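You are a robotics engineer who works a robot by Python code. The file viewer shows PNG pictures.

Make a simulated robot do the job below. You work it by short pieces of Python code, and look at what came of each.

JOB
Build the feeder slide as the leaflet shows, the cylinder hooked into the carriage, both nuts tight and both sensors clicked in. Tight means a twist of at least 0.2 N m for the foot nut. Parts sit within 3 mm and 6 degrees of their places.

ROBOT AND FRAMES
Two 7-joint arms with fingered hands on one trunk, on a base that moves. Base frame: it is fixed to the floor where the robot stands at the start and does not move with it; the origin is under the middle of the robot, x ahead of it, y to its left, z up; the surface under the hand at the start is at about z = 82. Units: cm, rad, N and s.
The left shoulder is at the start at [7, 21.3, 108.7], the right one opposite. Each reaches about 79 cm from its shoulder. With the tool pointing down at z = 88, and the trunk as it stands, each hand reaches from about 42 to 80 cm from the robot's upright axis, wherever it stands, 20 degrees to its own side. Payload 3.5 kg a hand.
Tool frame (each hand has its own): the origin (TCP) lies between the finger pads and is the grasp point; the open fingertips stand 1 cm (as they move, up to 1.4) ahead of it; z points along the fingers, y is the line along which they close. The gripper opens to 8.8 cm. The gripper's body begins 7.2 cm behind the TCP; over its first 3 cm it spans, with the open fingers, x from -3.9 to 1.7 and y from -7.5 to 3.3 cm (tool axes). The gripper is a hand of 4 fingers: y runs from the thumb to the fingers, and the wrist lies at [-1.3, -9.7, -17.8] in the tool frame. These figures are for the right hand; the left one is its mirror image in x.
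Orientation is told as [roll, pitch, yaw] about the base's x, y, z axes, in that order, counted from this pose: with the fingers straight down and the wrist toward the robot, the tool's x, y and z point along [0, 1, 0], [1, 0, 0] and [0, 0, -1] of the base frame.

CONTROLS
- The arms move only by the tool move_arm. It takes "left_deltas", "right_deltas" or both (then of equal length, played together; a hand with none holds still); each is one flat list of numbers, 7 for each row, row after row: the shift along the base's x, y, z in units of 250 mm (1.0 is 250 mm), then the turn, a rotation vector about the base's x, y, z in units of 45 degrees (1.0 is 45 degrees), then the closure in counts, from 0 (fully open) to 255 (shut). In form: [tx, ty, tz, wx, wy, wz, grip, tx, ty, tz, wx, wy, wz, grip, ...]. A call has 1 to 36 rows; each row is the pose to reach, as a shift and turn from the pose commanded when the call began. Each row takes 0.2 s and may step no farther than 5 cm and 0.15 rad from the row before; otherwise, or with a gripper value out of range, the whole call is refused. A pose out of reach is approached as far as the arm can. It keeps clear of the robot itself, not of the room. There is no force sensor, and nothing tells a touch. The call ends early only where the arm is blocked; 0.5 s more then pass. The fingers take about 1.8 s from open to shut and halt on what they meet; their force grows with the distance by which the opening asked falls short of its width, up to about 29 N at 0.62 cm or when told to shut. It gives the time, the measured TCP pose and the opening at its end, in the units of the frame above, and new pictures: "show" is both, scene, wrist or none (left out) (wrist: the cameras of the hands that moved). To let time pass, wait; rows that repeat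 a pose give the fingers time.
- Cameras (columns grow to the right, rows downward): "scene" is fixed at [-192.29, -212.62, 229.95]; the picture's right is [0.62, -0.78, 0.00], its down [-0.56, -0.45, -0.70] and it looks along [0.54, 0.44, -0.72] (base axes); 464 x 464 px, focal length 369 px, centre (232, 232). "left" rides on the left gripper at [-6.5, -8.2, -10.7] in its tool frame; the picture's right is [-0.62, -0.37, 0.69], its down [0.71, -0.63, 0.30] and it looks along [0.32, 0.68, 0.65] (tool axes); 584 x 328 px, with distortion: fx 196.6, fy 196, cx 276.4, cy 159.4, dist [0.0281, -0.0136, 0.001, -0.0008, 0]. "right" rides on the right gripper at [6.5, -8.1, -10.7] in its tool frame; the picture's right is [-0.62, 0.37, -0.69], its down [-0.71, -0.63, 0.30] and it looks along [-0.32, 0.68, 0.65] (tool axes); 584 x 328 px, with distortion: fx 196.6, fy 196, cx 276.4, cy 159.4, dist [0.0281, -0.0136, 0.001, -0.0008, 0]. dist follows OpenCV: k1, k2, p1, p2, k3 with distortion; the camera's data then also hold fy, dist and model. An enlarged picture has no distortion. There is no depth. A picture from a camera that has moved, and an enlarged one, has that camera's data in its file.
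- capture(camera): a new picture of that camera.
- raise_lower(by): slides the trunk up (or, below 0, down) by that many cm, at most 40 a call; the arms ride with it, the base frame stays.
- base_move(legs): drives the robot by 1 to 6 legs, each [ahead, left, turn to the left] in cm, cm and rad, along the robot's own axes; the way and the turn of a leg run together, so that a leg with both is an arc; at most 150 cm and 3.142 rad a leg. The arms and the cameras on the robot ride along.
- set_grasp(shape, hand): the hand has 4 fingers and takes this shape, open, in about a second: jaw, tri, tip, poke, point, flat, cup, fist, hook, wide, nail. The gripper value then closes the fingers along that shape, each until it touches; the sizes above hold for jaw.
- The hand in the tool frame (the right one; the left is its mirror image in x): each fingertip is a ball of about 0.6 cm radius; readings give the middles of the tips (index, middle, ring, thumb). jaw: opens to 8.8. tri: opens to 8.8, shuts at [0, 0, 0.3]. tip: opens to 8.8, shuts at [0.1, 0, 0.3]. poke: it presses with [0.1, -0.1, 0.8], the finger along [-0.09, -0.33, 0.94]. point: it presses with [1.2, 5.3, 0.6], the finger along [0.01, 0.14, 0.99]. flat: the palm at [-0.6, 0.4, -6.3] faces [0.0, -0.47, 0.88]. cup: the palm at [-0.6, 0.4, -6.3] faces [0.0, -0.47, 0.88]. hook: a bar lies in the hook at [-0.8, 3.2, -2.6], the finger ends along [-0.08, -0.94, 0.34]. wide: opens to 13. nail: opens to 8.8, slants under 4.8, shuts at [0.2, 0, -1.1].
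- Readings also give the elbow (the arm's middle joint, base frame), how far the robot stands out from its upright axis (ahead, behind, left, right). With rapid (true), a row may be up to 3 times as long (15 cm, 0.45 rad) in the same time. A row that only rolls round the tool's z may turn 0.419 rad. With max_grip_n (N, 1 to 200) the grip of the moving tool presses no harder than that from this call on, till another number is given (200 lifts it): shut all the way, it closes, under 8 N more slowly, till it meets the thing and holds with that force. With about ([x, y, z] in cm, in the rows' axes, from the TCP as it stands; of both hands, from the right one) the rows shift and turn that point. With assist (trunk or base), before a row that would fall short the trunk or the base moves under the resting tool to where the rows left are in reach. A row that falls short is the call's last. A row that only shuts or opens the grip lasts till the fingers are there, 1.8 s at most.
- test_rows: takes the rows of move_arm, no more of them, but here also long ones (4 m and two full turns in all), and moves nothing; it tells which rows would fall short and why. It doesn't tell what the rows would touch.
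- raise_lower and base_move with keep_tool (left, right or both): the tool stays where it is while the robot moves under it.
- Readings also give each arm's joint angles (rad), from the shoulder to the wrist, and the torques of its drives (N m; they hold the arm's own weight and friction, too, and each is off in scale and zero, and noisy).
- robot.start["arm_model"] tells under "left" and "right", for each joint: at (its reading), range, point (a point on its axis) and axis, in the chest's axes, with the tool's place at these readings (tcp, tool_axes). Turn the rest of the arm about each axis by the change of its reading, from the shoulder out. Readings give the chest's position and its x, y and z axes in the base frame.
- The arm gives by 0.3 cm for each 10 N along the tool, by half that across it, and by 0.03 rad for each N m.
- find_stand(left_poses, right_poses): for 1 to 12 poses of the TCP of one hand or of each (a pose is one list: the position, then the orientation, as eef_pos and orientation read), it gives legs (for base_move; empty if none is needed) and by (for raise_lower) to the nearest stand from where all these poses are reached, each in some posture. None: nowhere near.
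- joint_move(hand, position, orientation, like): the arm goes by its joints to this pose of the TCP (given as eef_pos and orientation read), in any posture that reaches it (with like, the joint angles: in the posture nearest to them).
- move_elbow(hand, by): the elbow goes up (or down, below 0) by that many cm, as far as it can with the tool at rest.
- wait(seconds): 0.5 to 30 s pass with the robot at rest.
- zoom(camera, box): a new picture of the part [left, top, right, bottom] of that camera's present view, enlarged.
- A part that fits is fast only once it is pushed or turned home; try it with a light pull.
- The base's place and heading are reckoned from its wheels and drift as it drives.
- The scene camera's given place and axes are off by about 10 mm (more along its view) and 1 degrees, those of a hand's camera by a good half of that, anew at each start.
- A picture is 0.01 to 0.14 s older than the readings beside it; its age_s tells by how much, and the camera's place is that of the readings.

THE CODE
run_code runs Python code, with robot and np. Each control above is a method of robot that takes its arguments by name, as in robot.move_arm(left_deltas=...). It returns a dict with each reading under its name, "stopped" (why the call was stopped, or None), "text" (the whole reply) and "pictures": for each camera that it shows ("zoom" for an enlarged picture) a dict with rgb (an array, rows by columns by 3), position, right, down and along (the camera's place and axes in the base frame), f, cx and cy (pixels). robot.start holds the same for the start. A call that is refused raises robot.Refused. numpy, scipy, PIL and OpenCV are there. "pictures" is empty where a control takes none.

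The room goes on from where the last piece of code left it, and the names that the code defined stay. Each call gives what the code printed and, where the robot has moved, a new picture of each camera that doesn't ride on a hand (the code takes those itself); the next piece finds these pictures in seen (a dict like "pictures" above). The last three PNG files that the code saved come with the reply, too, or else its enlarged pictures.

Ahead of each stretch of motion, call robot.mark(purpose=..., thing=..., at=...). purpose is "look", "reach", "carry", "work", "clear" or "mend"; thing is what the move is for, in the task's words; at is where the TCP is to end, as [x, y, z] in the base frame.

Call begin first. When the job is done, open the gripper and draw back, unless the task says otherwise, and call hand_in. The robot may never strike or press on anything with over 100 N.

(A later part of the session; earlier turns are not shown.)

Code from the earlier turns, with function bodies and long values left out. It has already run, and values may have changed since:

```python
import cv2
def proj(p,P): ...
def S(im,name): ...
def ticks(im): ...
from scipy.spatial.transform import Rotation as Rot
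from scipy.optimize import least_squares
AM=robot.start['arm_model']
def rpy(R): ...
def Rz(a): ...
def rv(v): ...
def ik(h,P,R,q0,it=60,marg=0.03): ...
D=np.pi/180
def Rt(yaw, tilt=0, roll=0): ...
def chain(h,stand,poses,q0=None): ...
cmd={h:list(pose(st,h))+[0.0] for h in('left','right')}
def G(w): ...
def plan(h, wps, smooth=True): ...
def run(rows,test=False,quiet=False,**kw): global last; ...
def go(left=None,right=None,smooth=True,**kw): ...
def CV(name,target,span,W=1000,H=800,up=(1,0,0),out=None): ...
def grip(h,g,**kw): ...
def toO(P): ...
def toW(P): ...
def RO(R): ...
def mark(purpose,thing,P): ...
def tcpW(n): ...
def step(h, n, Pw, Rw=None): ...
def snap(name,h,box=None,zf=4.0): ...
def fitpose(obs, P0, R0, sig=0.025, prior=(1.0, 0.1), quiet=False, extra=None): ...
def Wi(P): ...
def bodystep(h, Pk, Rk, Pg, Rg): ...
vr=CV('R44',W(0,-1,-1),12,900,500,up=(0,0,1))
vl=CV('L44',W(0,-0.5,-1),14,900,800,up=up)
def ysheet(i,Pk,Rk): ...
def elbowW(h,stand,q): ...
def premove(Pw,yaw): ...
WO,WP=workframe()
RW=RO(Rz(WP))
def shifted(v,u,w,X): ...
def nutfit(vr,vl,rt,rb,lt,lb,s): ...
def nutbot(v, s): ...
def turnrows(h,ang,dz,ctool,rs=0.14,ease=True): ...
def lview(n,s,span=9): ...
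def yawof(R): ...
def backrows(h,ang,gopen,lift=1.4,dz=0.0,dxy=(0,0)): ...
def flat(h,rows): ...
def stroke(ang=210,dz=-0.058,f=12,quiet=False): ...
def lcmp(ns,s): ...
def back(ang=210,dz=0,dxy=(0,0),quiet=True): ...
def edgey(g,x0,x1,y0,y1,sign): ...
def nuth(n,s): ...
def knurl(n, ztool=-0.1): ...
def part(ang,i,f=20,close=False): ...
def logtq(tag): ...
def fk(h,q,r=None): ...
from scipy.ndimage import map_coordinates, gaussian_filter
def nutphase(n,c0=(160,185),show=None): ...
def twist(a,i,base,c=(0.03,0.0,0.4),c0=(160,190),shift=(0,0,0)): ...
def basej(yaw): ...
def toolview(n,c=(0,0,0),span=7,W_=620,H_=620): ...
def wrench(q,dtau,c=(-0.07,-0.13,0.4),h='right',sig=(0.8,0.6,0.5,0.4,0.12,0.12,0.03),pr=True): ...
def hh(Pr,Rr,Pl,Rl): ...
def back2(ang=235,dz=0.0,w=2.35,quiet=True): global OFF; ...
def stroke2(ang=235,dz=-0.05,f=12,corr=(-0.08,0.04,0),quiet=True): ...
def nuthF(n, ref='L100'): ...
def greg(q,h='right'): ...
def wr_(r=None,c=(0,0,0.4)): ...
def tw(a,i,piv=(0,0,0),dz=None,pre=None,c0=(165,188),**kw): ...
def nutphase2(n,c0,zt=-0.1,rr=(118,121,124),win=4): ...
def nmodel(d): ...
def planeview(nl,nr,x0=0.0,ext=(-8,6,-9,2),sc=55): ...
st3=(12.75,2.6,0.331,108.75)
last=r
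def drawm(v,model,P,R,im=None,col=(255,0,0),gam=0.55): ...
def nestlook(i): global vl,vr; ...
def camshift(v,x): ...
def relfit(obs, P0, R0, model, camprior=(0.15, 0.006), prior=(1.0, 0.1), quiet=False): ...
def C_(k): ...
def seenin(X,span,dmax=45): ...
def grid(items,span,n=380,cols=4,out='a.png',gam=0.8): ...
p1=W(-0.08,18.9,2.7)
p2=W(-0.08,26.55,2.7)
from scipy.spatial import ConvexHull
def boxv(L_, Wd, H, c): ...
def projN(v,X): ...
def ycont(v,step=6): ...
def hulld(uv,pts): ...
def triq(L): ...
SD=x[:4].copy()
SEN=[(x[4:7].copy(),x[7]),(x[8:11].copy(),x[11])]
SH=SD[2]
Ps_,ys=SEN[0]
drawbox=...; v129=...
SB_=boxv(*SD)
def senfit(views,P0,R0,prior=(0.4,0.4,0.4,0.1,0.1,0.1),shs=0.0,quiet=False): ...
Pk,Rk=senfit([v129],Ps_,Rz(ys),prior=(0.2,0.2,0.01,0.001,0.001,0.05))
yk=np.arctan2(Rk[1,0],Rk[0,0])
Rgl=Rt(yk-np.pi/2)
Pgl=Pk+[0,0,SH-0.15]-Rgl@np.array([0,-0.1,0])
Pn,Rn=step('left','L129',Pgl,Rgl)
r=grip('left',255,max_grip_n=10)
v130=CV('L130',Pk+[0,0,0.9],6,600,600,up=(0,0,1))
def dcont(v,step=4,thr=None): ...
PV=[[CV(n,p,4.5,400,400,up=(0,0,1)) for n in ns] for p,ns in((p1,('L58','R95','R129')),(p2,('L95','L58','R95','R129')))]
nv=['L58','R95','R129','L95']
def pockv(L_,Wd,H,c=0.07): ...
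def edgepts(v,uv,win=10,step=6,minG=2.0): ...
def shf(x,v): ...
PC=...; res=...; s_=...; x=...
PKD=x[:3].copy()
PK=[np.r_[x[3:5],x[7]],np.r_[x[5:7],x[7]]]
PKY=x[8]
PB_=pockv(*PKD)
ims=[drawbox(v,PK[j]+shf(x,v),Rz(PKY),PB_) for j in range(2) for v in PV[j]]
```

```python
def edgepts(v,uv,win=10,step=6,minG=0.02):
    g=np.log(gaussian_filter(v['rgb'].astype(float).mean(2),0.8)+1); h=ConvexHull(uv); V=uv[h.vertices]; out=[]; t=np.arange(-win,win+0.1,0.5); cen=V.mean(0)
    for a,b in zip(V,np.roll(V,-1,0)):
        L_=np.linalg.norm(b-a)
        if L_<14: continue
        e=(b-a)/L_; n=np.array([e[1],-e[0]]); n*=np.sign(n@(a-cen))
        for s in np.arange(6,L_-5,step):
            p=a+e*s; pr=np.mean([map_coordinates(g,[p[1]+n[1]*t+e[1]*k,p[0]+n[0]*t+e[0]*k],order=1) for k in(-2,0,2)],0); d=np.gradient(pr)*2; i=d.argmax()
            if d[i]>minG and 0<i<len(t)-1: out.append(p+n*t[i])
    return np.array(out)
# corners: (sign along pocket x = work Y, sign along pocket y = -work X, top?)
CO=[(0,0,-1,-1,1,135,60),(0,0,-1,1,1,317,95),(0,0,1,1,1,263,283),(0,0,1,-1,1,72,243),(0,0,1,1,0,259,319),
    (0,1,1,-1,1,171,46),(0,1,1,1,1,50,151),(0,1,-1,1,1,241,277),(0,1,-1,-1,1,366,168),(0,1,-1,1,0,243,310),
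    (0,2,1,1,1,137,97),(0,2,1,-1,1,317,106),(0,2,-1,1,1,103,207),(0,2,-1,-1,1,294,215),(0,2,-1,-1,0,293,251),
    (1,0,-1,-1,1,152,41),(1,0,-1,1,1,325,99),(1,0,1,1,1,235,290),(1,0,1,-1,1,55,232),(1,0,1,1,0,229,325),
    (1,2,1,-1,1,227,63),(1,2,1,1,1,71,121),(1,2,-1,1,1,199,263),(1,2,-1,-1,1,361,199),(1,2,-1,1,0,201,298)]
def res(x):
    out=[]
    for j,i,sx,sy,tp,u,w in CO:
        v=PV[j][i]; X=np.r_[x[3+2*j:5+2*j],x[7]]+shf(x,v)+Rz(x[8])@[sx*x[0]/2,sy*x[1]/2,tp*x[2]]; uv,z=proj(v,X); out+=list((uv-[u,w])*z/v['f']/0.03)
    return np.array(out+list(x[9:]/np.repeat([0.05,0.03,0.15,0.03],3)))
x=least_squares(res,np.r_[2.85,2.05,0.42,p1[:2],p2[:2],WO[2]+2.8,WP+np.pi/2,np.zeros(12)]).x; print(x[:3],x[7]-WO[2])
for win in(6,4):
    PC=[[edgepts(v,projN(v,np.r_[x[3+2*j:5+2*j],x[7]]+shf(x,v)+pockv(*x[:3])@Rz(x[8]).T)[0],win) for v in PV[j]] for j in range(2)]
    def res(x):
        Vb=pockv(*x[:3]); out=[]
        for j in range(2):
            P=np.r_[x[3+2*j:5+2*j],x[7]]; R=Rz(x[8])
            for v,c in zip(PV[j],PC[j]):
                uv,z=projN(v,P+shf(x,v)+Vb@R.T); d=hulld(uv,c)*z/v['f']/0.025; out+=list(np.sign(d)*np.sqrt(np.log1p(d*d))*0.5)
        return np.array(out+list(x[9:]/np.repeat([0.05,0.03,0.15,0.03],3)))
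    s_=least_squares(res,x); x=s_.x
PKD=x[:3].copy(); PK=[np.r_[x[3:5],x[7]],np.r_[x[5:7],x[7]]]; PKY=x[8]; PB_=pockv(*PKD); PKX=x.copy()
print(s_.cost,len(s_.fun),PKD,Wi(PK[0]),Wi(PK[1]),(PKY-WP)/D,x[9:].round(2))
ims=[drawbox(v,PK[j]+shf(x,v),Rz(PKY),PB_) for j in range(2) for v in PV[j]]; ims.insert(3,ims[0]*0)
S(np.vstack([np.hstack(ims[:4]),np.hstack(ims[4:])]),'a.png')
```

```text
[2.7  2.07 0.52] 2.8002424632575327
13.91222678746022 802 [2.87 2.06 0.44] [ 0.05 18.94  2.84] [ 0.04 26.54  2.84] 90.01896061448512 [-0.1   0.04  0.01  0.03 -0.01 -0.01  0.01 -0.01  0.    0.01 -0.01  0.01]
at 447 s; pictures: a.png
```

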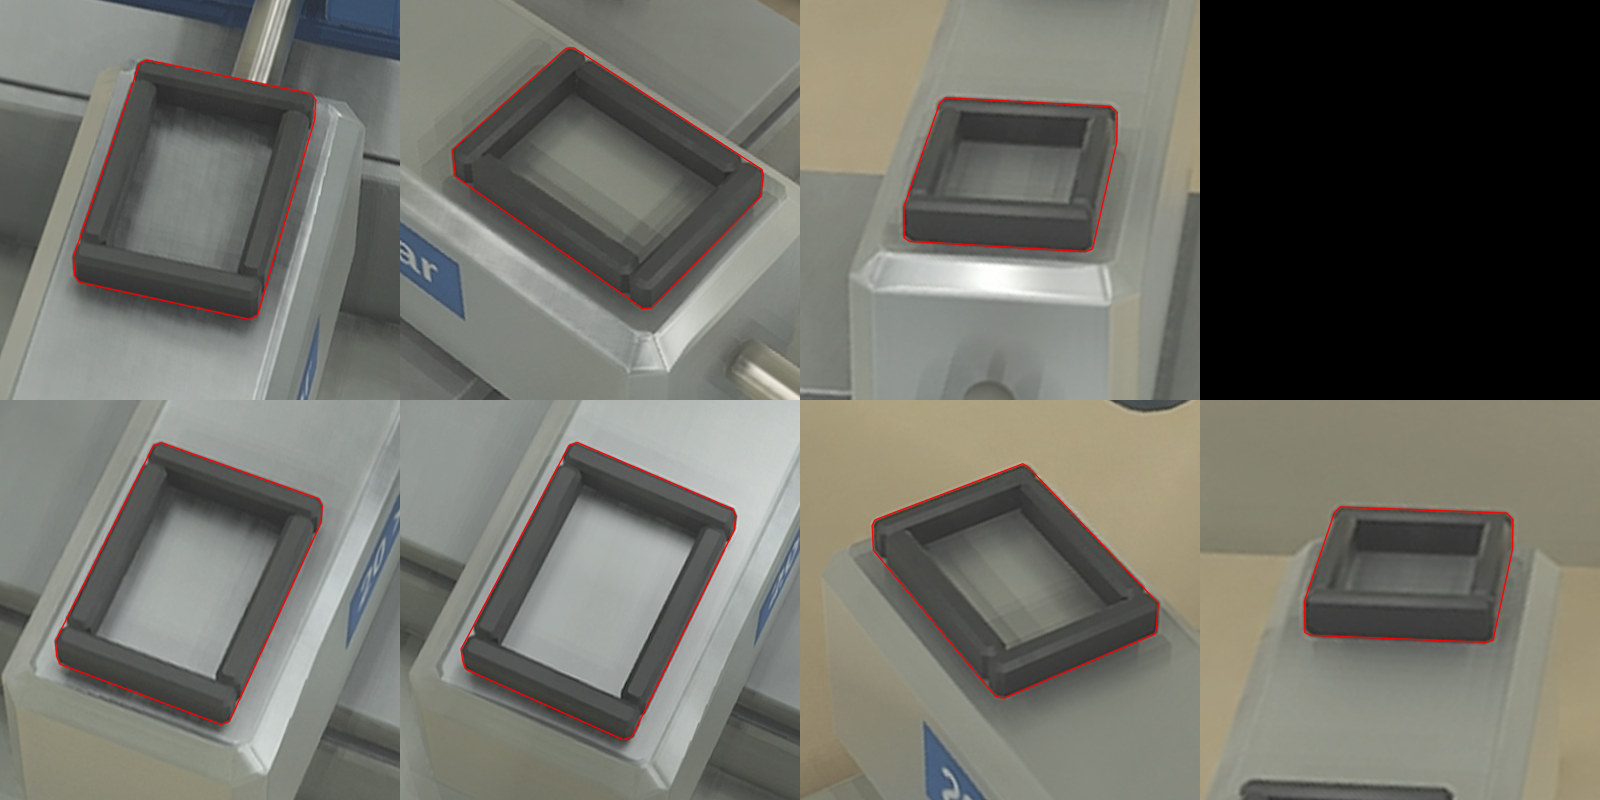

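```python
Sk,SRk=senfit([v130],Pk,Rk,prior=(0.3,0.3,0.05,0.02,0.02,0.1))
P,R=tcpW('L130'); print('in tool',R.T@(Sk-P),(R.T@SRk).round(2))
Pn,Rn=bodystep('left',Sk,SRk,PK[0]+[0,0,PKD[2]+0.55],Rz(PKY)); print(Pn,rpy(Rn)/D)
P0,R0,_=cmd['left']
wl=[(P0+[0,0,2],None,None,1.0),(P0+[-2.5,-1.5,8.5],RO(Rt(12*D)),None,2.3),(Pn+[3,2,3.2],Rn,None,2.6),(Pn+[0,0,1.2],Rn,None,1.5),(Pn,None,None,0.7)]
rl=plan('left',wl); print(len(rl),min(hh(*cmd['right'][:2],p,R_) for p,R_,g in rl))
t=run({'left':rl},test=True)
def senlook(i,j):
    global vr,vl
    snap('R%d'%i,'right',[240,45,350,150],6); snap('L%d'%i,'left',[170,80,420,328],6)
    vr=CV('R%d'%i,PK[j]+[0,0,1.0],5.5,700,700,up=(0,0,1)); vl=CV('L%d'%i,PK[j]+[0,0,1.0],5.5,700,700,up=(0,0,1))
    S(ticks(np.hstack([((v['rgb']/255.)**0.7*255).astype(np.uint8) for v in(vr,vl)])),'a.png')
if 'fall short' not in t['text']:
    mark('carry','first sensor',Pn-[0,0,1.0])
    r=run({'left':rl}); print(r['left_fingertips'],r['left_gripper_width'],r['left_joint torques']); senlook(131,0)
```

```text
senfit cost 59.5 175 d [-0.23  0.05 -0.04] [-0.3  0.1 -2.9] sd [0.03 0.03 0.03] [0.7 0.7 0.8]
in tool [-0.   -0.13  1.62] [[ 1.    0.05  0.01]
 [ 0.05 -1.    0.01]
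 [ 0.01 -0.01 -1.  ]]
[53.34 11.82 92.24] [  0.37  -0.38 -13.07]
18 15.7
18 rows; every row is in reach
left fingertips at the last pose, as now bent (base frame): [[54.0, 10.9, 91.7], [54.4, 12.3, 91.8], [53.0, 14.0, 96.9], [52.0, 12.1, 91.8]]
t 451.2 stopped: None chest [12.36, 2.42, 108.77]
left [53.2  11.99 92.16] rpy [  0.4   -0.4  -13.06] w 0.79 err [-0.14  0.17 -0.08] [ 0.02 -0.02  0.01] q [ 2.06  0.24  1.37  2.1   1.1   0.27 -0.25]
[[-0.73, 0.94, 0.42], [0.8, 0.94, 0.34], [2.1, -0.42, -5.48], [-0.12, -1.25, 0.33]] 0.79 [12.5, 1.63, 5.72, -2.33, -0.36, 0.57, 0.35]
at 451 s; pictures: scene, a.png
```

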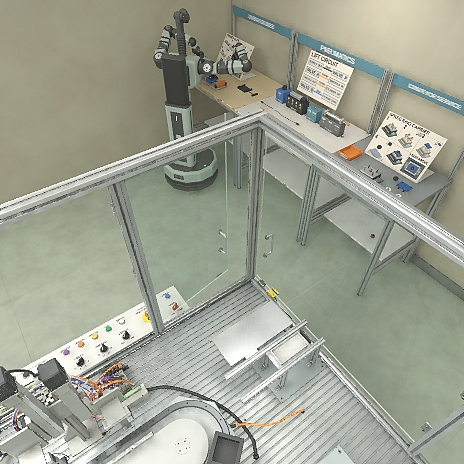

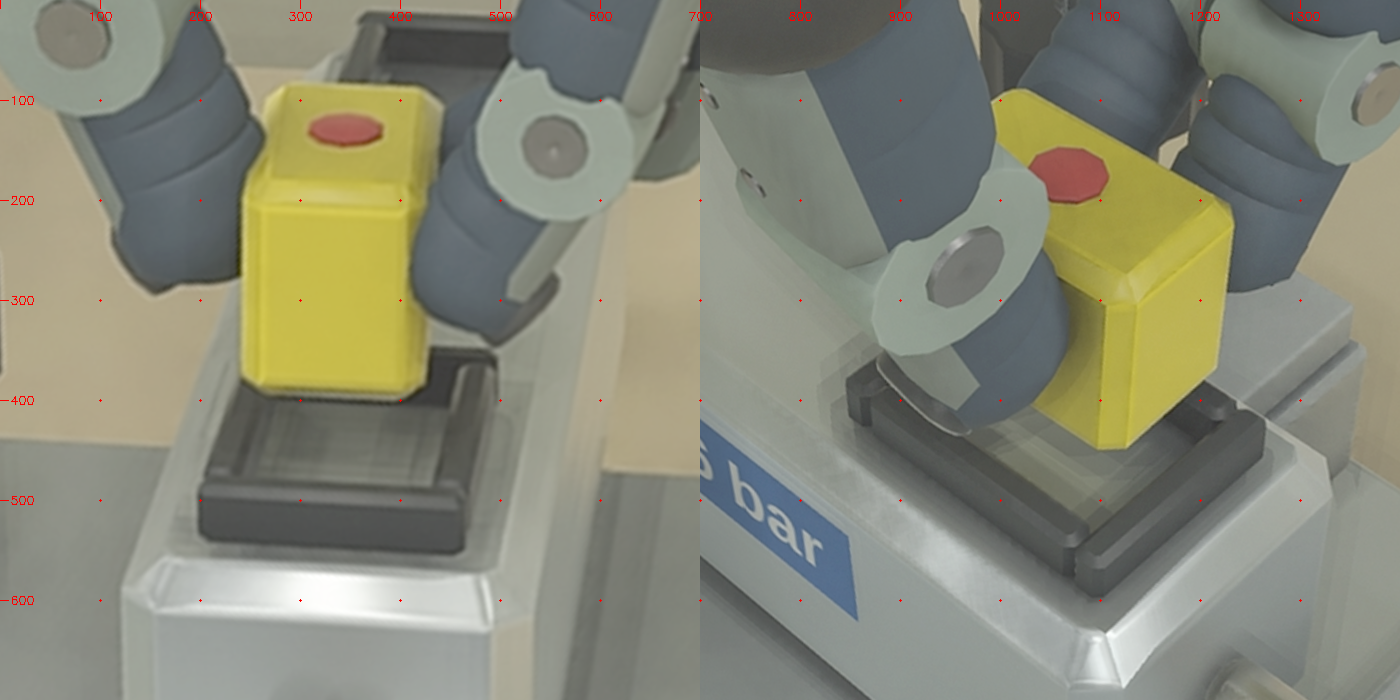

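```python
def pockshift(v,j,wins=(22,10,5)):
    g=v['rgb'].astype(float).mean(2); dark=np.percentile(g,3); x=np.zeros(3); rt,dn,al=np.array(v['right']),np.array(v['down']),np.array(v['along']); X=PK[j]+PB_@Rz(PKY).T
    def cam(x):
        Rn=rv(al*x[2]); return dict(v,position=np.array(v['position'])+rt*x[0]+dn*x[1],right=Rn@rt,down=Rn@dn)
    for win in wins:
        uv,_=projN(cam(x),X); c=edgepts(v,uv,win,5); cen=uv.mean(0); u_=(cen-c)/np.linalg.norm(cen-c,axis=1)[:,None]
        ins=np.round(c+u_*6).astype(int); ou=np.clip(np.round(c-u_*7).astype(int),0,g.shape[0]-1); pi=v['rgb'][ins[:,1],ins[:,0]].astype(float); po=v['rgb'][ou[:,1],ou[:,0]].astype(float)
        ok=(pi.mean(1)<dark+30)&(np.abs(pi[:,0]-pi[:,2])<12)&(po[:,0]-po[:,2]<50)&(po[:,2]-po[:,0]<10); c=c[ok]
        def res(x):
            uv,z=projN(cam(x),X); d=hulld(uv,c)*z/v['f']/(0.005*win); return np.r_[np.sign(d)*np.sqrt(np.log1p(d*d)),x[:2]/0.3,x[2]/0.004]
        x=least_squares(res,x,x_scale=[1,1,0.1]).x
    return cam(x),c,x
def senmeas(j,S0,SR0,noled=False):
    cr,pr_,xr=pockshift(vr,j); cl,pl_,xl=pockshift(vl,j); cl['noled']=True
    Sk,SRk=senfit([cr,cl],S0,SR0,prior=(0.3,0.3,0.3,0.05,0.05,0.1)); 
    print('shifts',xr.round(3),xl.round(3),'| sensor-pocket (work)',(Rz(-WP)@(Sk-PK[j])).round(3),'rot',(Rz(-WP)@Rot.from_matrix(SRk@Rz(PKY).T).as_rotvec()/D).round(1))
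    ims=[]
    for c_,pts in((cr,pr_),(cl,pl_)):
        im=drawbox(c_,Sk,SRk,SB_); drawbox(c_,PK[j],Rz(PKY),PB_,im,(0,255,0))
        for p in pts: cv2.circle(im,(int(p[0]),int(p[1])),1,(255,0,255),-1)
        ims.append(im)
    S(ticks(np.hstack(ims)),'a.png'); return Sk,SRk
Sk,SRk=senmeas(0,PK[0]+[0,0,1.0],Rz(PKY))
```

```text
senfit cost 132.7 472 d [-0.15 -0.13  0.15] [0.3 1.5 4.8] sd [0.01 0.01 0.01] [0.5 0.5 0.4]
shifts [-0.01 -0.01  0.  ] [-0.01  0.02  0.  ] | sensor-pocket (work) [-0.11 -0.17  1.15] rot [-0.1  1.6  4.8]
at 451 s; pictures: a.png
```

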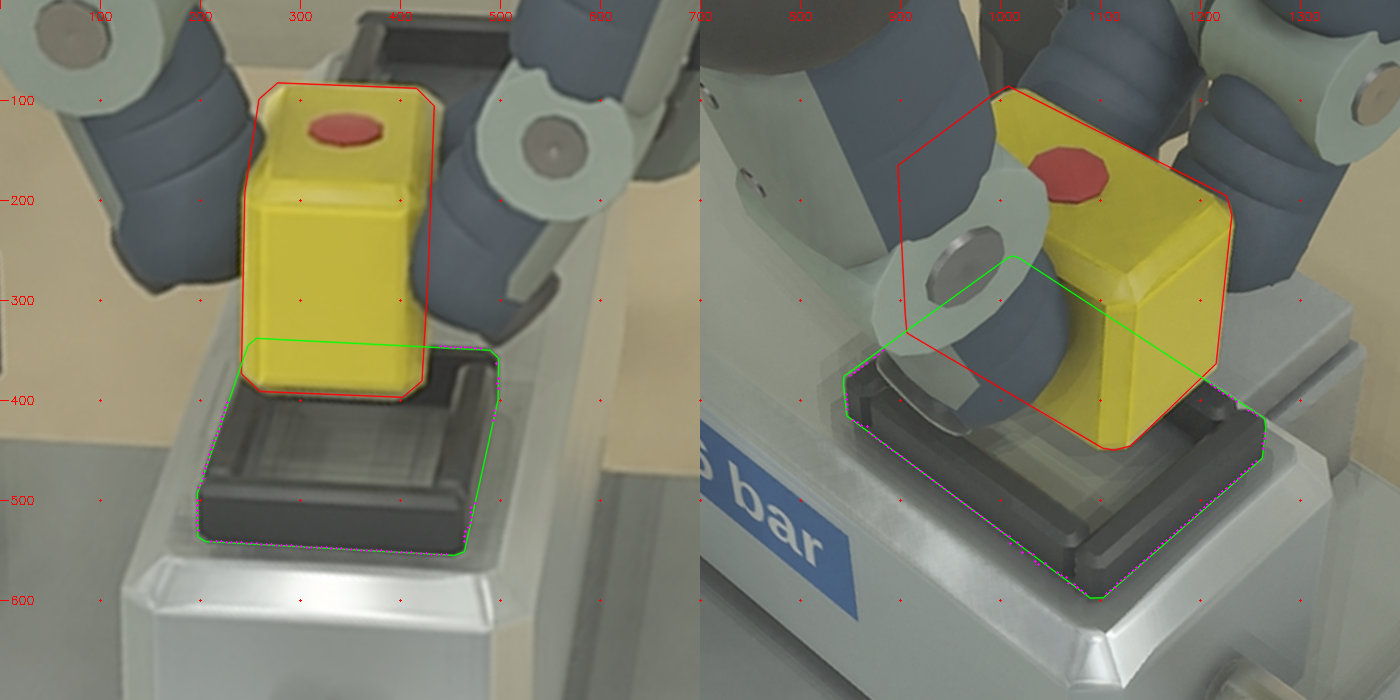

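```python
a_,b_,h_,c_=SD[0]/2,SD[1]/2,SD[2],SD[3]
SM=dict(led=(0,0,h_+0.02),fTL=(-a_,b_-c_,h_-c_),fTR=(-a_,-b_+c_,h_-c_),fBL=(-a_,b_-c_,c_),fBR=(-a_,-b_+c_,c_),tFL=(a_-c_,b_-c_,h_),tFR=(a_-c_,-b_+c_,h_),tNL=(-a_+c_,b_-c_,h_),tNR=(-a_+c_,-b_+c_,h_),sT=(-a_+c_,b_,h_-c_),sB=(-a_+c_,b_,c_))
def senpick(j,Lr,Ll,S0):
    cr,pr_,xr=pockshift(vr,j); cl,pl_,xl=pockshift(vl,j)
    Sk,SRk=fitpose([(cr,u,w,SM[k]) for k,u,w in Lr]+[(cl,u-700,w,SM[k]) for k,u,w in Ll],S0,Rz(PKY),sig=0.02)
    print('shifts',xr.round(3),xl.round(3),'| sensor-pocket (work)',(Rz(-WP)@(Sk-PK[j])).round(3),'rot',(Rz(-WP)@Rot.from_matrix(SRk@Rz(PKY).T).as_rotvec()/D).round(1))
    ims=[]
    for cv_ in(cr,cl):
        im=drawbox(cv_,Sk,SRk,SB_); drawbox(cv_,PK[j],Rz(PKY),PB_,im,(0,255,0)); drawm(cv_,SM,Sk,SRk,im,(0,0,255)); ims.append(im)
    S(ticks(np.hstack(ims)),'a.png'); return Sk,SRk
Sk,SRk=senpick(0,[('fTL',260,208),('fTR',402,210),('fBL',260,383),('fBR',403,386),('led',346,130),('tFL',283,86),('tFR',421,88)],[('sT',1104,305),('fTL',1136,305),('sB',1101,446),('fBL',1130,446),('led',1070,175),('tNL',1127,268),('tNR',1215,197),('tFR',1020,89),('fTR',1232,222),('fBR',1218,366)],PK[0]+[0,0,1.0])
```

```text
fit res [0.03 0.02 0.02 0.04 0.02 0.01 0.01 0.02 0.02 0.02 0.01 0.03 0.07 0.03 0.04 0.02 0.01] sd [0.01 0.01 0.01] [0.38 0.42 0.38]
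shifts [-0.01 -0.01  0.  ] [-0.01  0.02  0.  ] | sensor-pocket (work) [-0.05 -0.17  1.14] rot [0.4 0.4 2.6]
at 451 s; pictures: a.png
```

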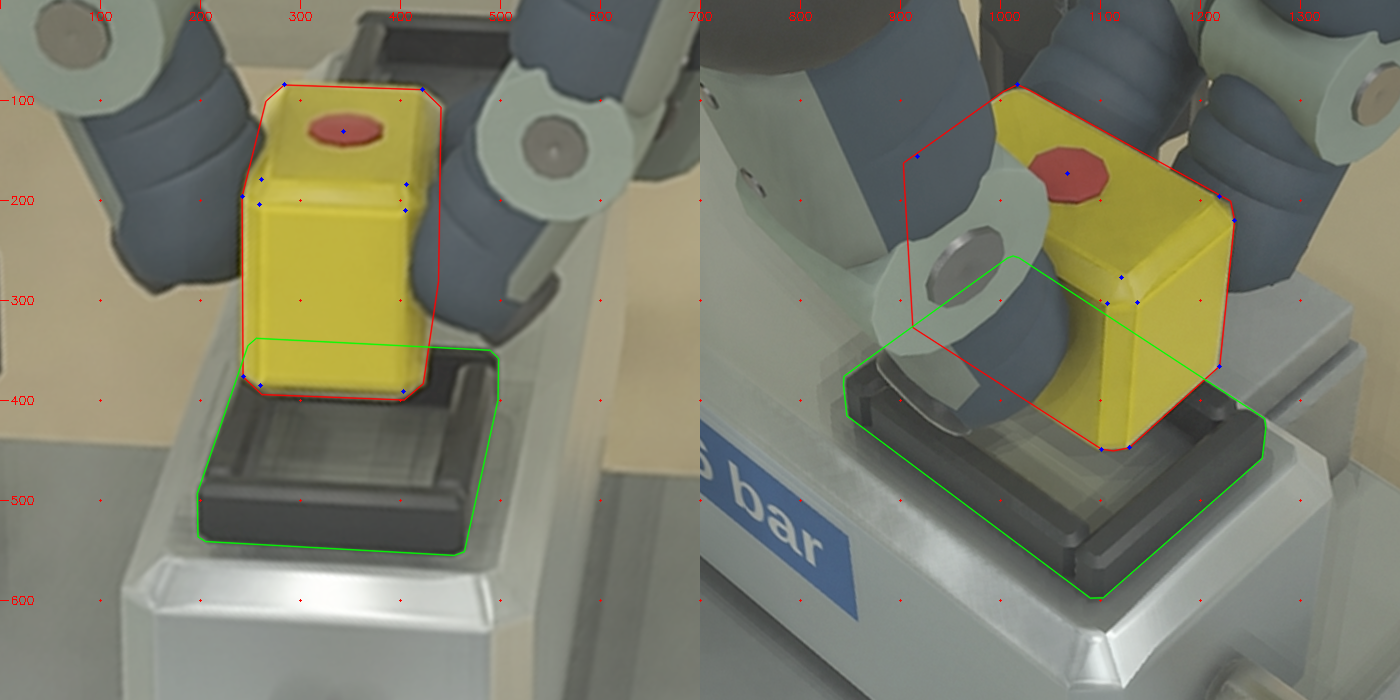

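```python
Pn,Rn=bodystep('left',Sk,SRk,PK[0]+[0,0,0.55],Rz(PKY)); P0=cmd['left'][0]
r=run({'left':[(P0+(Pn-P0)*[0.6,0.6,0.25],Rn,255),(P0+(Pn-P0)*[1,1,0.65],Rn,255),(Pn,Rn,255)]}); print(r['left_fingertips'],r['left_joint torques']); LB=(np.array(r['left_joint angles']),np.array(r['left_joint torques']))
senlook(132,0)
```

```text
t 452.1 stopped: None chest [12.36, 2.41, 108.77]
left [53.27 11.95 91.55] rpy [  0.11  -0.57 -15.64] w 0.79 err [-0.16 -0.02 -0.11] [0.16 0.11 0.01] q [ 2.04  0.26  1.36  2.1   1.06  0.28 -0.32]
[[-0.73, 0.94, 0.42], [0.8, 0.94, 0.34], [2.1, -0.42, -5.48], [-0.12, -1.25, 0.33]] [12.6, 1.34, 5.77, -1.86, -0.43, 0.56, 0.32]
at 452 s; pictures: scene, a.png
```

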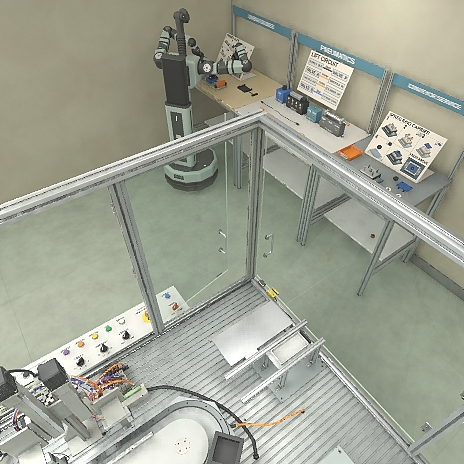

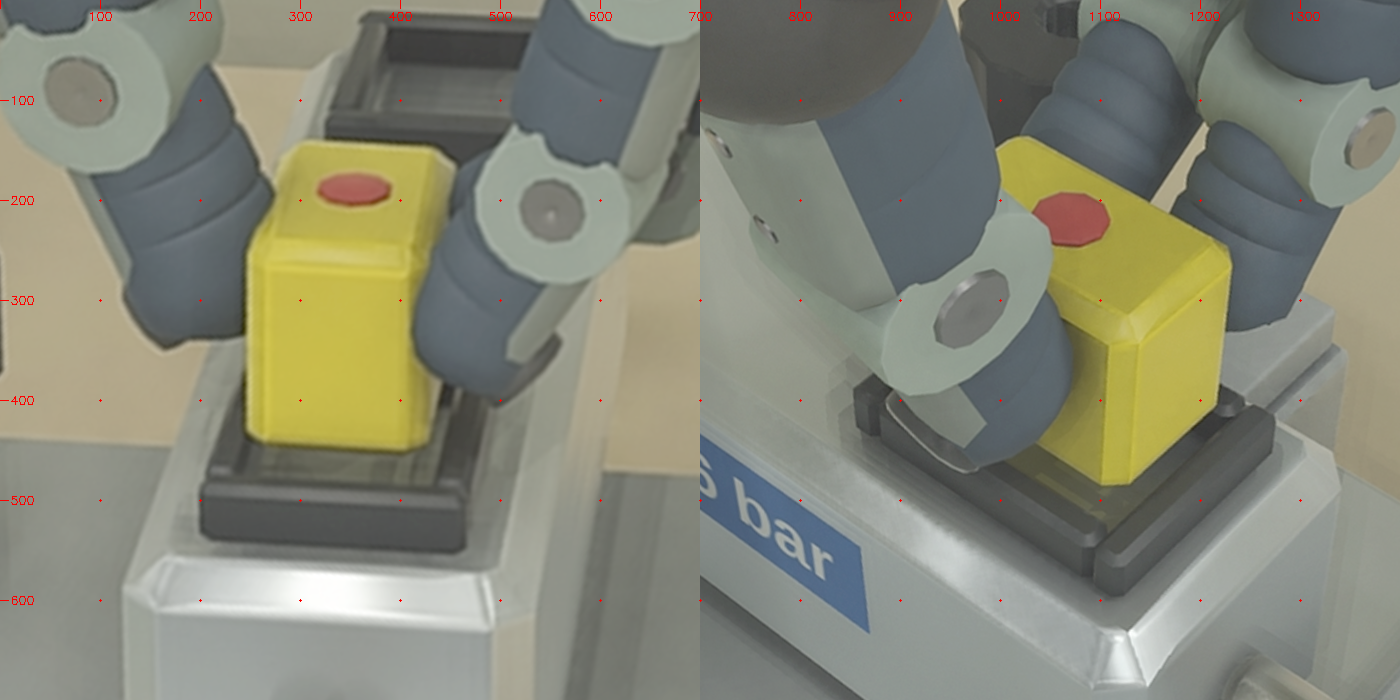

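```python
Sk,SRk=senpick(0,[('fTL',265,266),('fTR',406,269),('fBL',263,438),('fBR',405,443),('led',354,189),('tFL',296,143),('tFR',434,147)],[('sT',1108,343),('fTL',1139,343),('sB',1102,481),('fBL',1131,481),('led',1072,219),('tNR',1215,239),('tFR',1026,137),('fTR',1230,262),('fBR',1216,402)],PK[0]+[0,0,0.6])
```

```text
fit res [0.03 0.01 0.02 0.04 0.02 0.02 0.01 0.01 0.01 0.02 0.01 0.02 0.02 0.06 0.01 0.01] sd [0.01 0.01 0.01] [0.39 0.44 0.4 ]
shifts [-0.03 -0.01 -0.  ] [-0.09  0.01 -0.  ] | sensor-pocket (work) [-0.01 -0.05  0.6 ] rot [0.5 0.  0.1]
at 452 s; pictures: a.png
```

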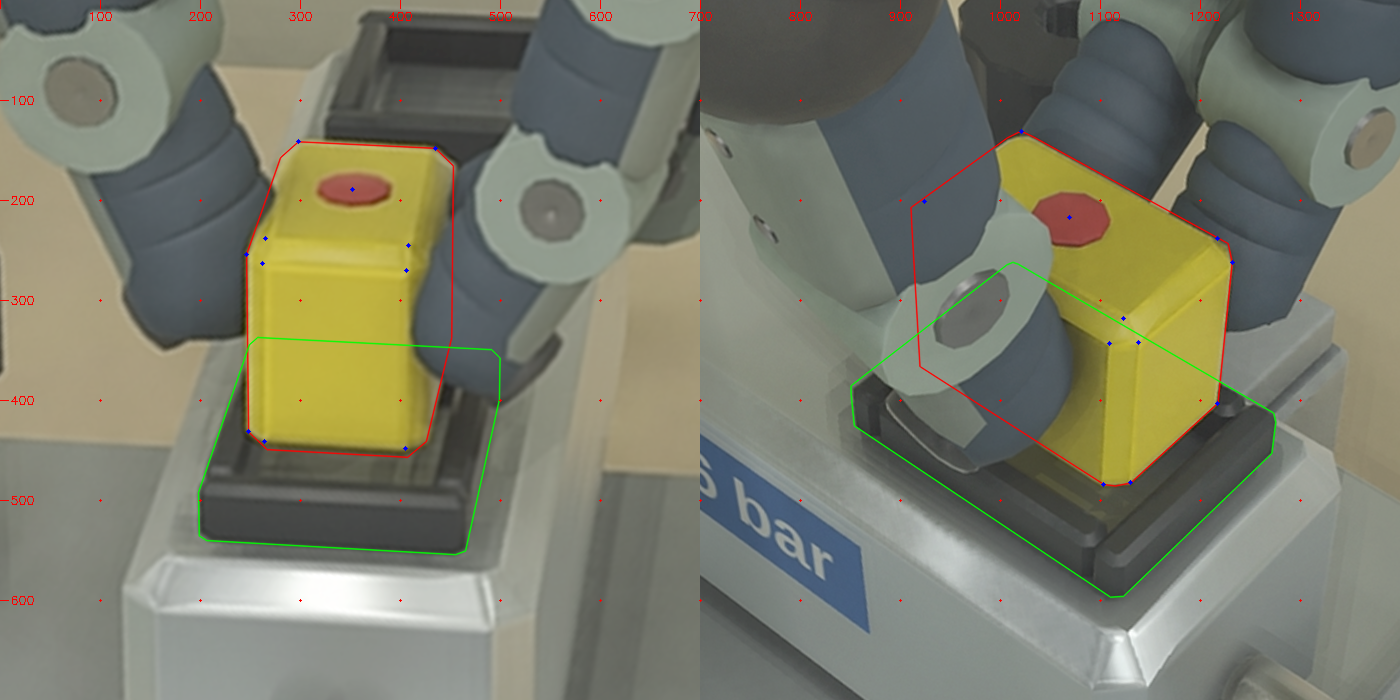

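```python
P0,R0,_=cmd['left']; d=RW@np.array([0.01,0.04,0])
mark('work','first sensor',P0+d+[0,0,-0.9])
r=run({'left':[(P0+d+[0,0,-z],R0,255) for z in(0.1,0.25,0.42,0.6,0.76,0.9)]}); print(r['left_fingertips'],r['left_joint torques'])
def wl_(): return wrench(last['left_joint angles'],np.array(last['left_joint torques'])-LB[1],h='left',c=(0,0,1.0))
wl_(); senlook(133,0)
```

```text
t 453.5 stopped: None chest [12.41, 2.39, 108.79]
left [53.26 11.99 90.99] rpy [  0.17  -0.92 -15.53] w 0.78 err [-0.19 -0.02  0.23] [ 0.13 -0.23  0.12] q [ 2.03  0.26  1.34  2.1   1.05  0.3  -0.33]
[[-0.73, 0.94, 0.42], [0.8, 0.94, 0.34], [2.1, -0.42, -5.48], [-0.06, -1.23, 0.28]] [10.47, 1.6, 3.98, -1.21, -0.09, 0.02, 0.32]
F [ 0.3 -0.5  4.9] Mz -0.06 +- 0.06 res [ 0.36 -0.69  0.11  0.05  0.05  0.03  0.  ]
at 454 s; pictures: scene, a.png
```

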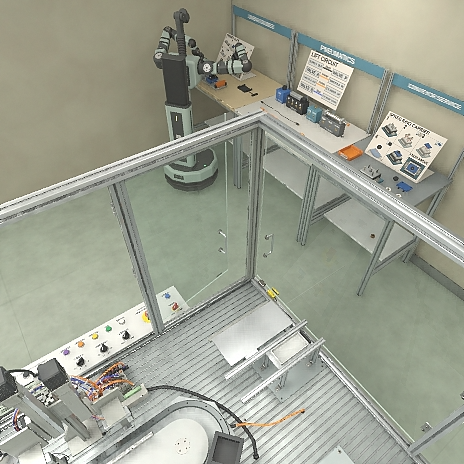

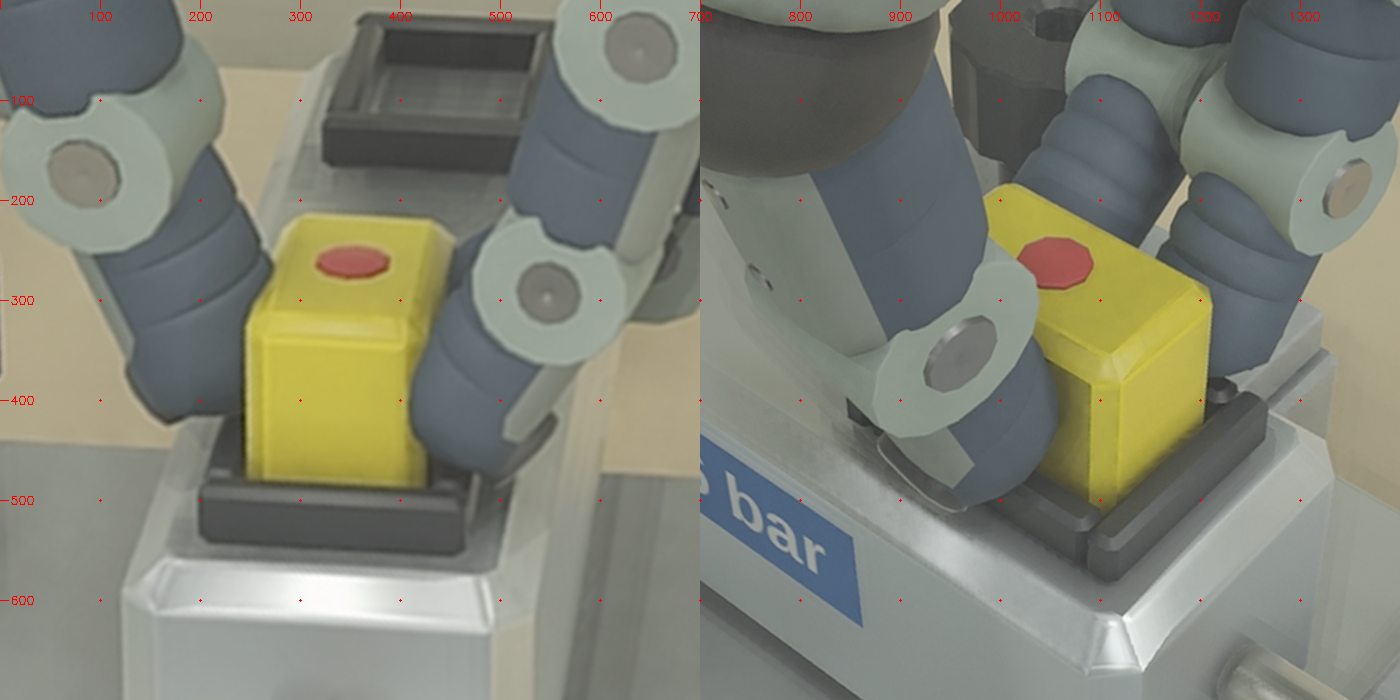

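```python
def ledpos():
    c,led=ycont(vr); cr,_,x=pockshift(vr,JP); X=PK[JP]+[0,0,SH+0.02]; uv,z=proj(cr,X); up_=proj(cr,X+[0,0,1])[0]-uv
    h=(led-uv)[1]/up_[1]; print('LED over its seated height: %.3f cm'%h,led.round(1),x.round(2)); return h
JP=0; ledpos()
P0,R0,_=cmd['left']; Z0=P0[2]+0.3
mark('work','first sensor',P0+[0,0,-0.5])
r=run({'left':[(P0+[0,0,-z],R0,255) for z in(0.2,0.38,0.52)]}); print(r['left_fingertips'],r['left_joint torques'])
wl_(); senlook(134,0); ledpos()
```

```text
LED over its seated height: -0.024 cm [352.2 262.3] [-0.02 -0.03 -0.  ]
t 454.3 stopped: None chest [12.2, 2.4, 108.63]
left [53.38 12.04 90.82] rpy [  0.17  -1.26 -15.53] w 0.82 err [-0.07  0.03  0.58] [ 0.03 -0.57  0.12] q [ 2.02  0.26  1.34  2.1   1.04  0.32 -0.33]
[[-0.71, 0.91, 0.33], [0.8, 0.94, 0.34], [2.1, -0.42, -5.48], [-0.06, -1.23, 0.28]] [6.75, -1.42, 1.16, -0.18, 0.18, -0.86, 0.3]
F [-1.2  1.3 17.4] Mz -0.07 +- 0.06 res [-0.11  0.61 -0.28  0.22 -0.04  0.04 -0.  ]
LED over its seated height: -0.022 cm [361.1 248.7] [-0.09  0.08  0.  ]
at 454 s; pictures: scene, a.png
```

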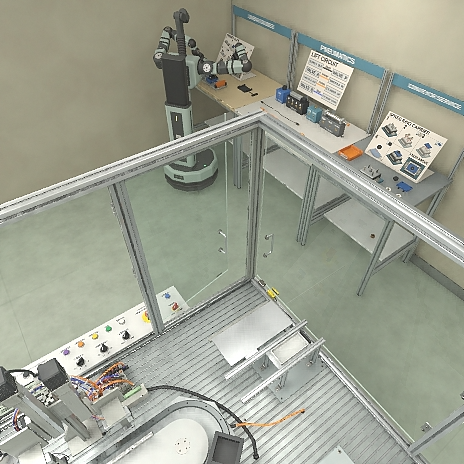

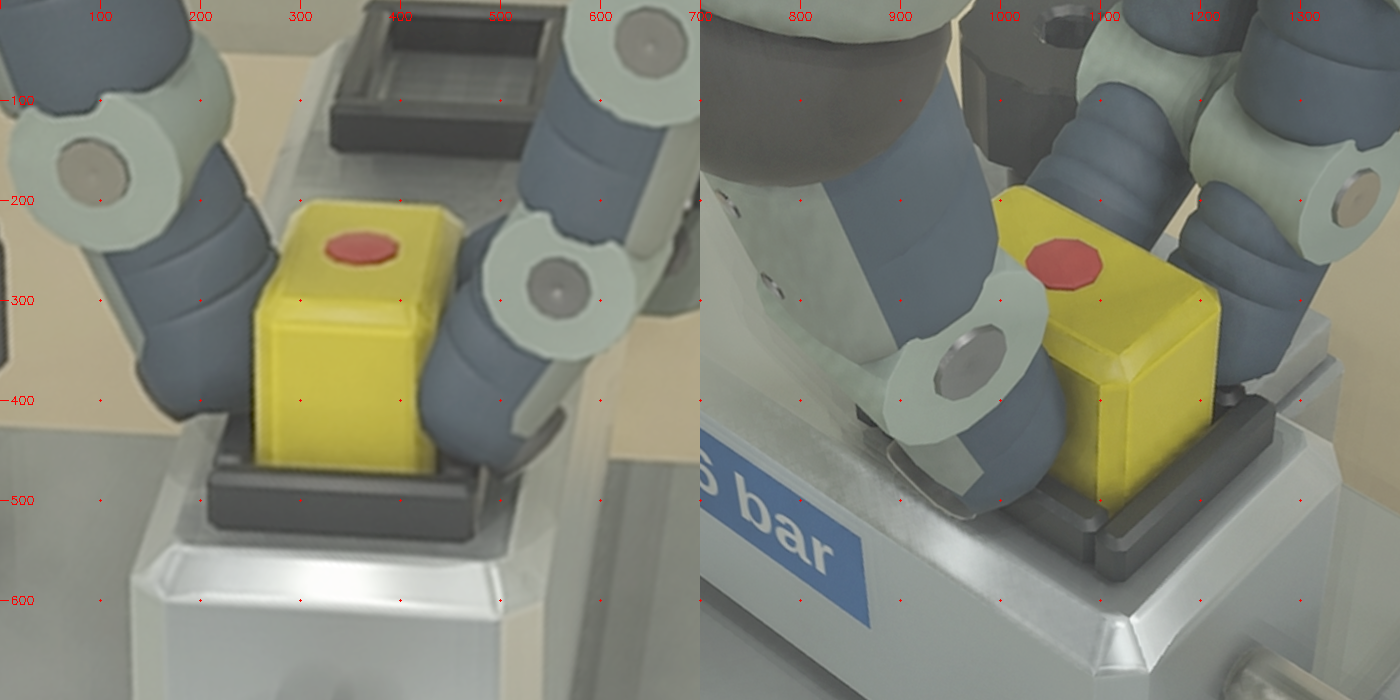

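```python
P0,R0,_=cmd['left']; dz=Z0+0.12-P0[2]; print(dz)
mark('work','first sensor',P0+[0,0,dz])
r=run({'left':[(P0+[0,0,dz*f],R0,255) for f in(0.4,0.7,0.88,1.0)]}); print(r['left_fingertips'],r['left_joint torques'])
wl_(); senlook(135,0); ledpos()
```

```text
0.9399999999999977
t 455.4 stopped: None chest [12.21, 2.35, 108.64]
left [53.25 12.07 90.94] rpy [  0.17  -0.69 -15.53] w 0.74 err [-0.2   0.06 -0.24] [ 0.19 -0.01  0.12] q [ 2.02  0.26  1.36  2.1   1.06  0.3  -0.33]
[[-0.74, 0.94, 0.32], [0.82, 0.91, 0.44], [2.1, -0.42, -5.48], [-0.06, -1.23, 0.28]] [12.68, 1.9, 5.55, -2.52, -0.28, 0.72, 0.22]
F [1.  1.1 0.3] Mz 0.10 +- 0.07 res [ 0.07 -0.29  0.01  0.29  0.02  0.05  0.  ]
LED over its seated height: -0.020 cm [365.9 257.2] [-0.12  0.01  0.  ]
at 455 s; pictures: scene, a.png
```

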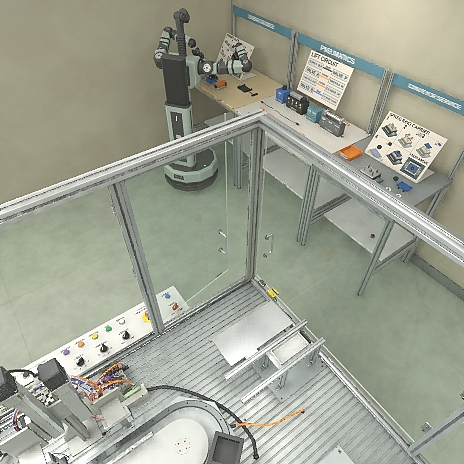

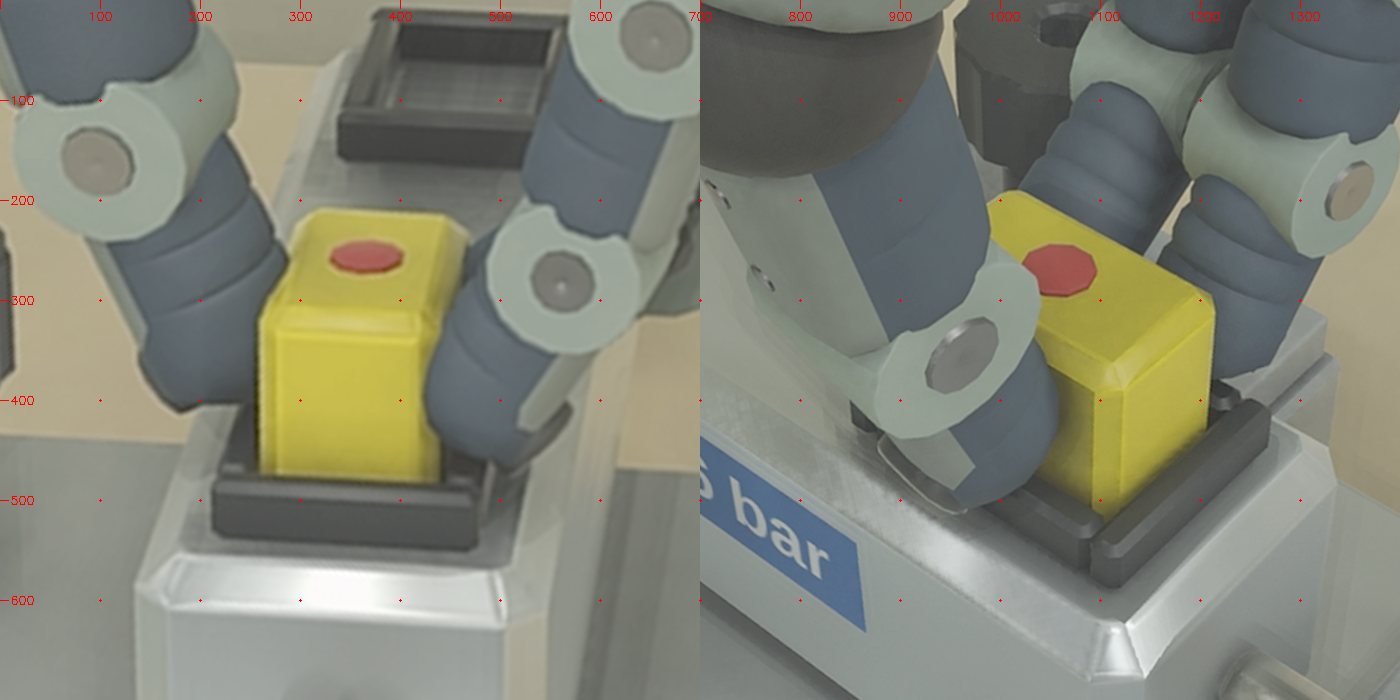

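```python
P0,R0,_=cmd['left']
mark('work','first sensor',P0+[0,0,0.22])
r=run({'left':[(P0+[0,0,z],R0,255) for z in(0.12,0.22)]}); print(r['left_fingertips'],r['left_joint torques'])
wl_(); senlook(136,0); ledpos()
```

```text
t 456.0 stopped: None chest [12.34, 2.37, 108.7]
left [53.35 12.1  91.12] rpy [  0.17  -0.57 -15.41] w 0.69 err [-0.1   0.09 -0.28] [0.22 0.1  0.24] q [ 2.02  0.26  1.36  2.1   1.06  0.3  -0.33]
[[-0.65, 1.05, 0.39], [0.82, 0.91, 0.44], [2.1, -0.42, -5.48], [-0.06, -1.23, 0.28]] [14.54, 0.99, 7.15, -2.61, -0.5, 1.04, 0.38]
F [ 0.3  0.3 -4.2] Mz -0.06 +- 0.06 res [-0.41  0.98 -0.19  0.03 -0.05 -0.02 -0.  ]
LED over its seated height: -0.023 cm [370.7 263.7] [-0.16 -0.04  0.  ]
at 456 s; pictures: scene, a.png
```

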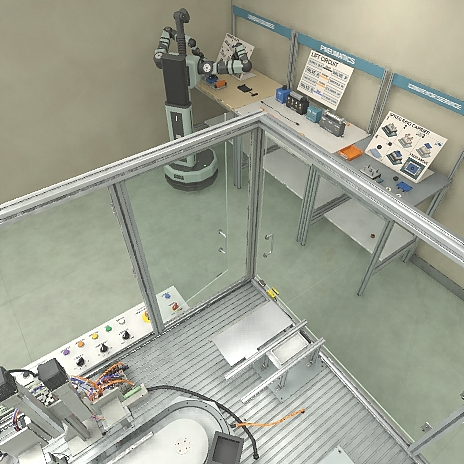

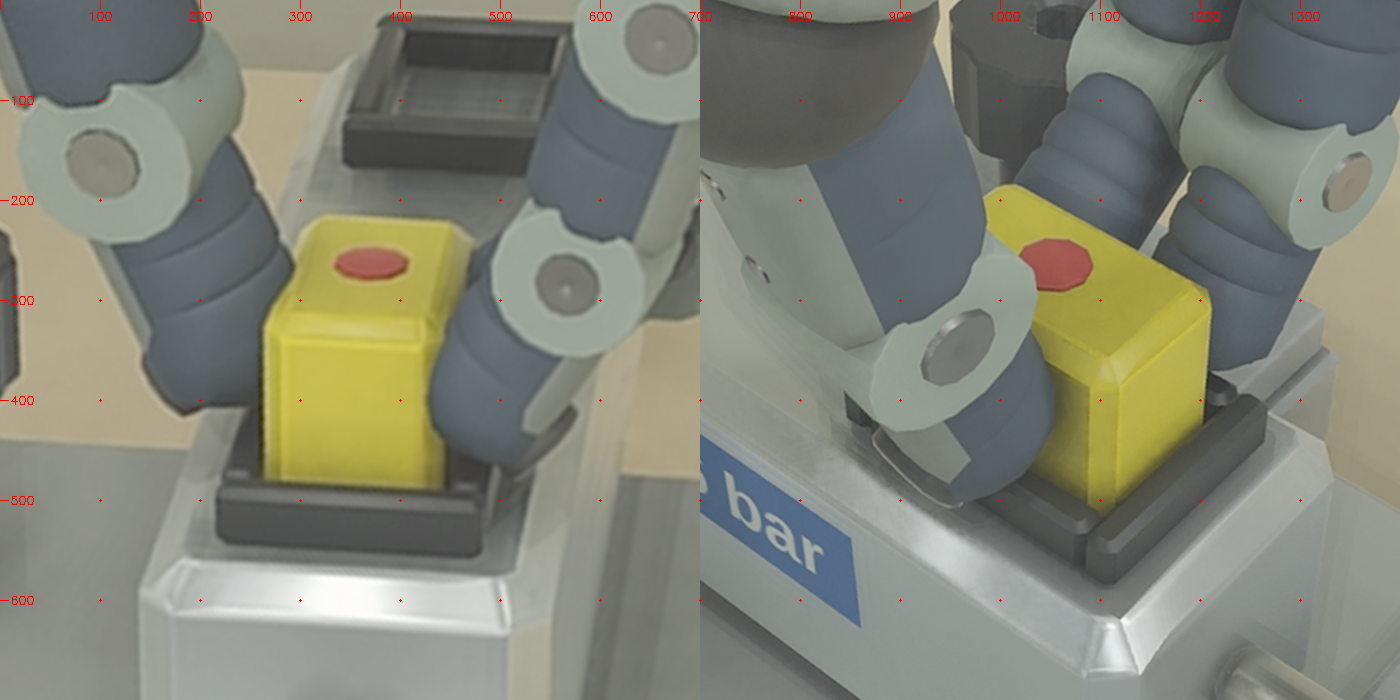

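```python
P0,R0,_=cmd['left']
Ps_,ys=SEN[1]; Rgl=Rt(ys-np.pi/2); Pgl=Ps_+[0,0,SH-0.1]; Pl=toO(Pgl)+[0.15,-0.05,0.1]
wl=[(P0+[0,0,2.6],None,G(2.8),1.2),(P0+RW@[0,8,4.5],None,G(3.2),2.8),(Pl+RW@[0,-1.5,8.5],RO(Rgl),G(3.2),2.8),(Pl+[0,0,3.0],None,G(3.2),1.8)]
rl=plan('left',wl); print(len(rl),'wall',max(Wi(toW(p+R_@[1.3,-9.7,-17.8]))[1] for p,R_,g in rl))
t=run({'left':rl+[(Pl,RO(Rgl),G(3))]},test=True)
el=[elbowW('left',st3,q_) for q_,e_ in chain('left',st3,[(toW(p),R_) for p,R_,g in rl[::2]]+[(Pgl,Rgl)],q0=np.array(last['left_joint angles']))]; print(np.round(el,1)[:,1],Wi(toW(last['left_elbow'])))
```

```text
15 wall 40.56459330477959
16 rows; every row is in reach
left fingertips at the last pose, as now bent (base frame): [[58.3, 29.7, 83.2], [58.9, 31.0, 83.2], [58.1, 32.8, 89.1], [56.6, 31.2, 83.3]]
[39.  39.3 42.  44.6 46.5 47.4 47.7 47.9 48. ] [-24.29  38.99  34.48]
at 456 s; pictures: scene
```

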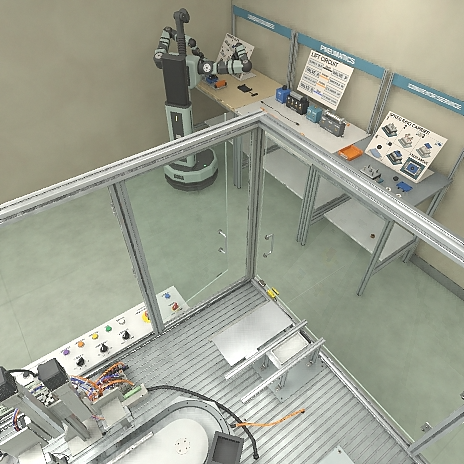

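```python
def swivel(h,q,dz):
    q=np.array(q,float); T0,A0,pts,_=fk(h,q,True); z0=pts[3][2]; lim=np.array(AM[h]['range'])
    for k in range(400):
        T,A,pts,ax=fk(h,q,True); J=np.vstack([np.cross(ax,T-pts).T/20,ax.T]); n=np.linalg.svd(J)[2][-1]
        s=np.sign(fk(h,q+1e-3*n,True)[2][3][2]-pts[3][2])*np.sign(dz); q2,_=ik(h,T0,A0,q+0.01*s*n,it=5)
        if abs(pts[3][2]-z0)>=abs(dz) or np.any(q2<lim[:,0]+0.04) or np.any(q2>lim[:,1]-0.04): break
        q=q2
    return q
q0=np.array(last['left_joint angles']); q0=chain('left',st3,[(toW(P0)+[0,0,2.6],R0)],q0=q0)[0][0]
for dz in(0,3,5,7):
    q1=swivel('left',q0,dz) if dz else q0
    ch=chain('left',st3,[(toW(p),R_) for p,R_,g in rl[2::2]]+[(Pgl,Rgl),(PK[1]+[0,0,6],Rt(WP)),(PK[1]+[0,0,1.6],Rt(WP))],q0=q1)
    print(dz,elbowW('left',st3,q1).round(1),q1.round(2),np.round([elbowW('left',st3,q_)[1] for q_,e_ in ch],1),max(e_ for q_,e_ in ch).round(3),ch[-3][0].round(2))
print(AM['left']['range'])
```

```text
0 [-25.   38.8  35.8] [ 2.07  0.27  1.4   2.07  1.08  0.22 -0.34] [39.3 42.  44.6 46.5 47.4 47.7 47.9 48.  43.3 43.9] 0.0 [ 1.78  0.76  1.19  1.83  0.7   0.12 -1.25]
3 [-25.9  37.1  38.8] [ 2.2   0.23  1.25  2.08  0.92  0.17 -0.29] [37.6 40.4 43.1 45.3 46.3 46.7 46.9 47.2 41.8 42.4] 0.0 [ 1.92  0.7   0.98  1.85  0.56  0.08 -1.18]
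5 [-26.4  35.6  40.9] [ 2.3   0.2   1.14  2.09  0.8   0.15 -0.26] [36.1 38.9 41.8 44.1 45.2 45.8 46.  46.4 40.3 41. ] 0.0 [ 2.01  0.65  0.83  1.85  0.45  0.06 -1.13]
7 [-27.   33.5  42.9] [ 2.39  0.15  1.03  2.1   0.67  0.12 -0.22] [34.  36.9 39.9 42.5 43.8 44.4 44.7 45.2 38.4 39.1] 0.0 [ 2.09  0.58  0.68  1.86  0.33  0.04 -1.06]
[[-1.15192, 2.96706], [-0.40143, 2.56563], [-2.56563, 2.56563], [0.03491, 2.51327], [-1.46608, 1.46608], [-2.00713, 2.00713], [-3.00197, 3.00197]]
at 456 s; pictures: none, as the robot has not moved
```

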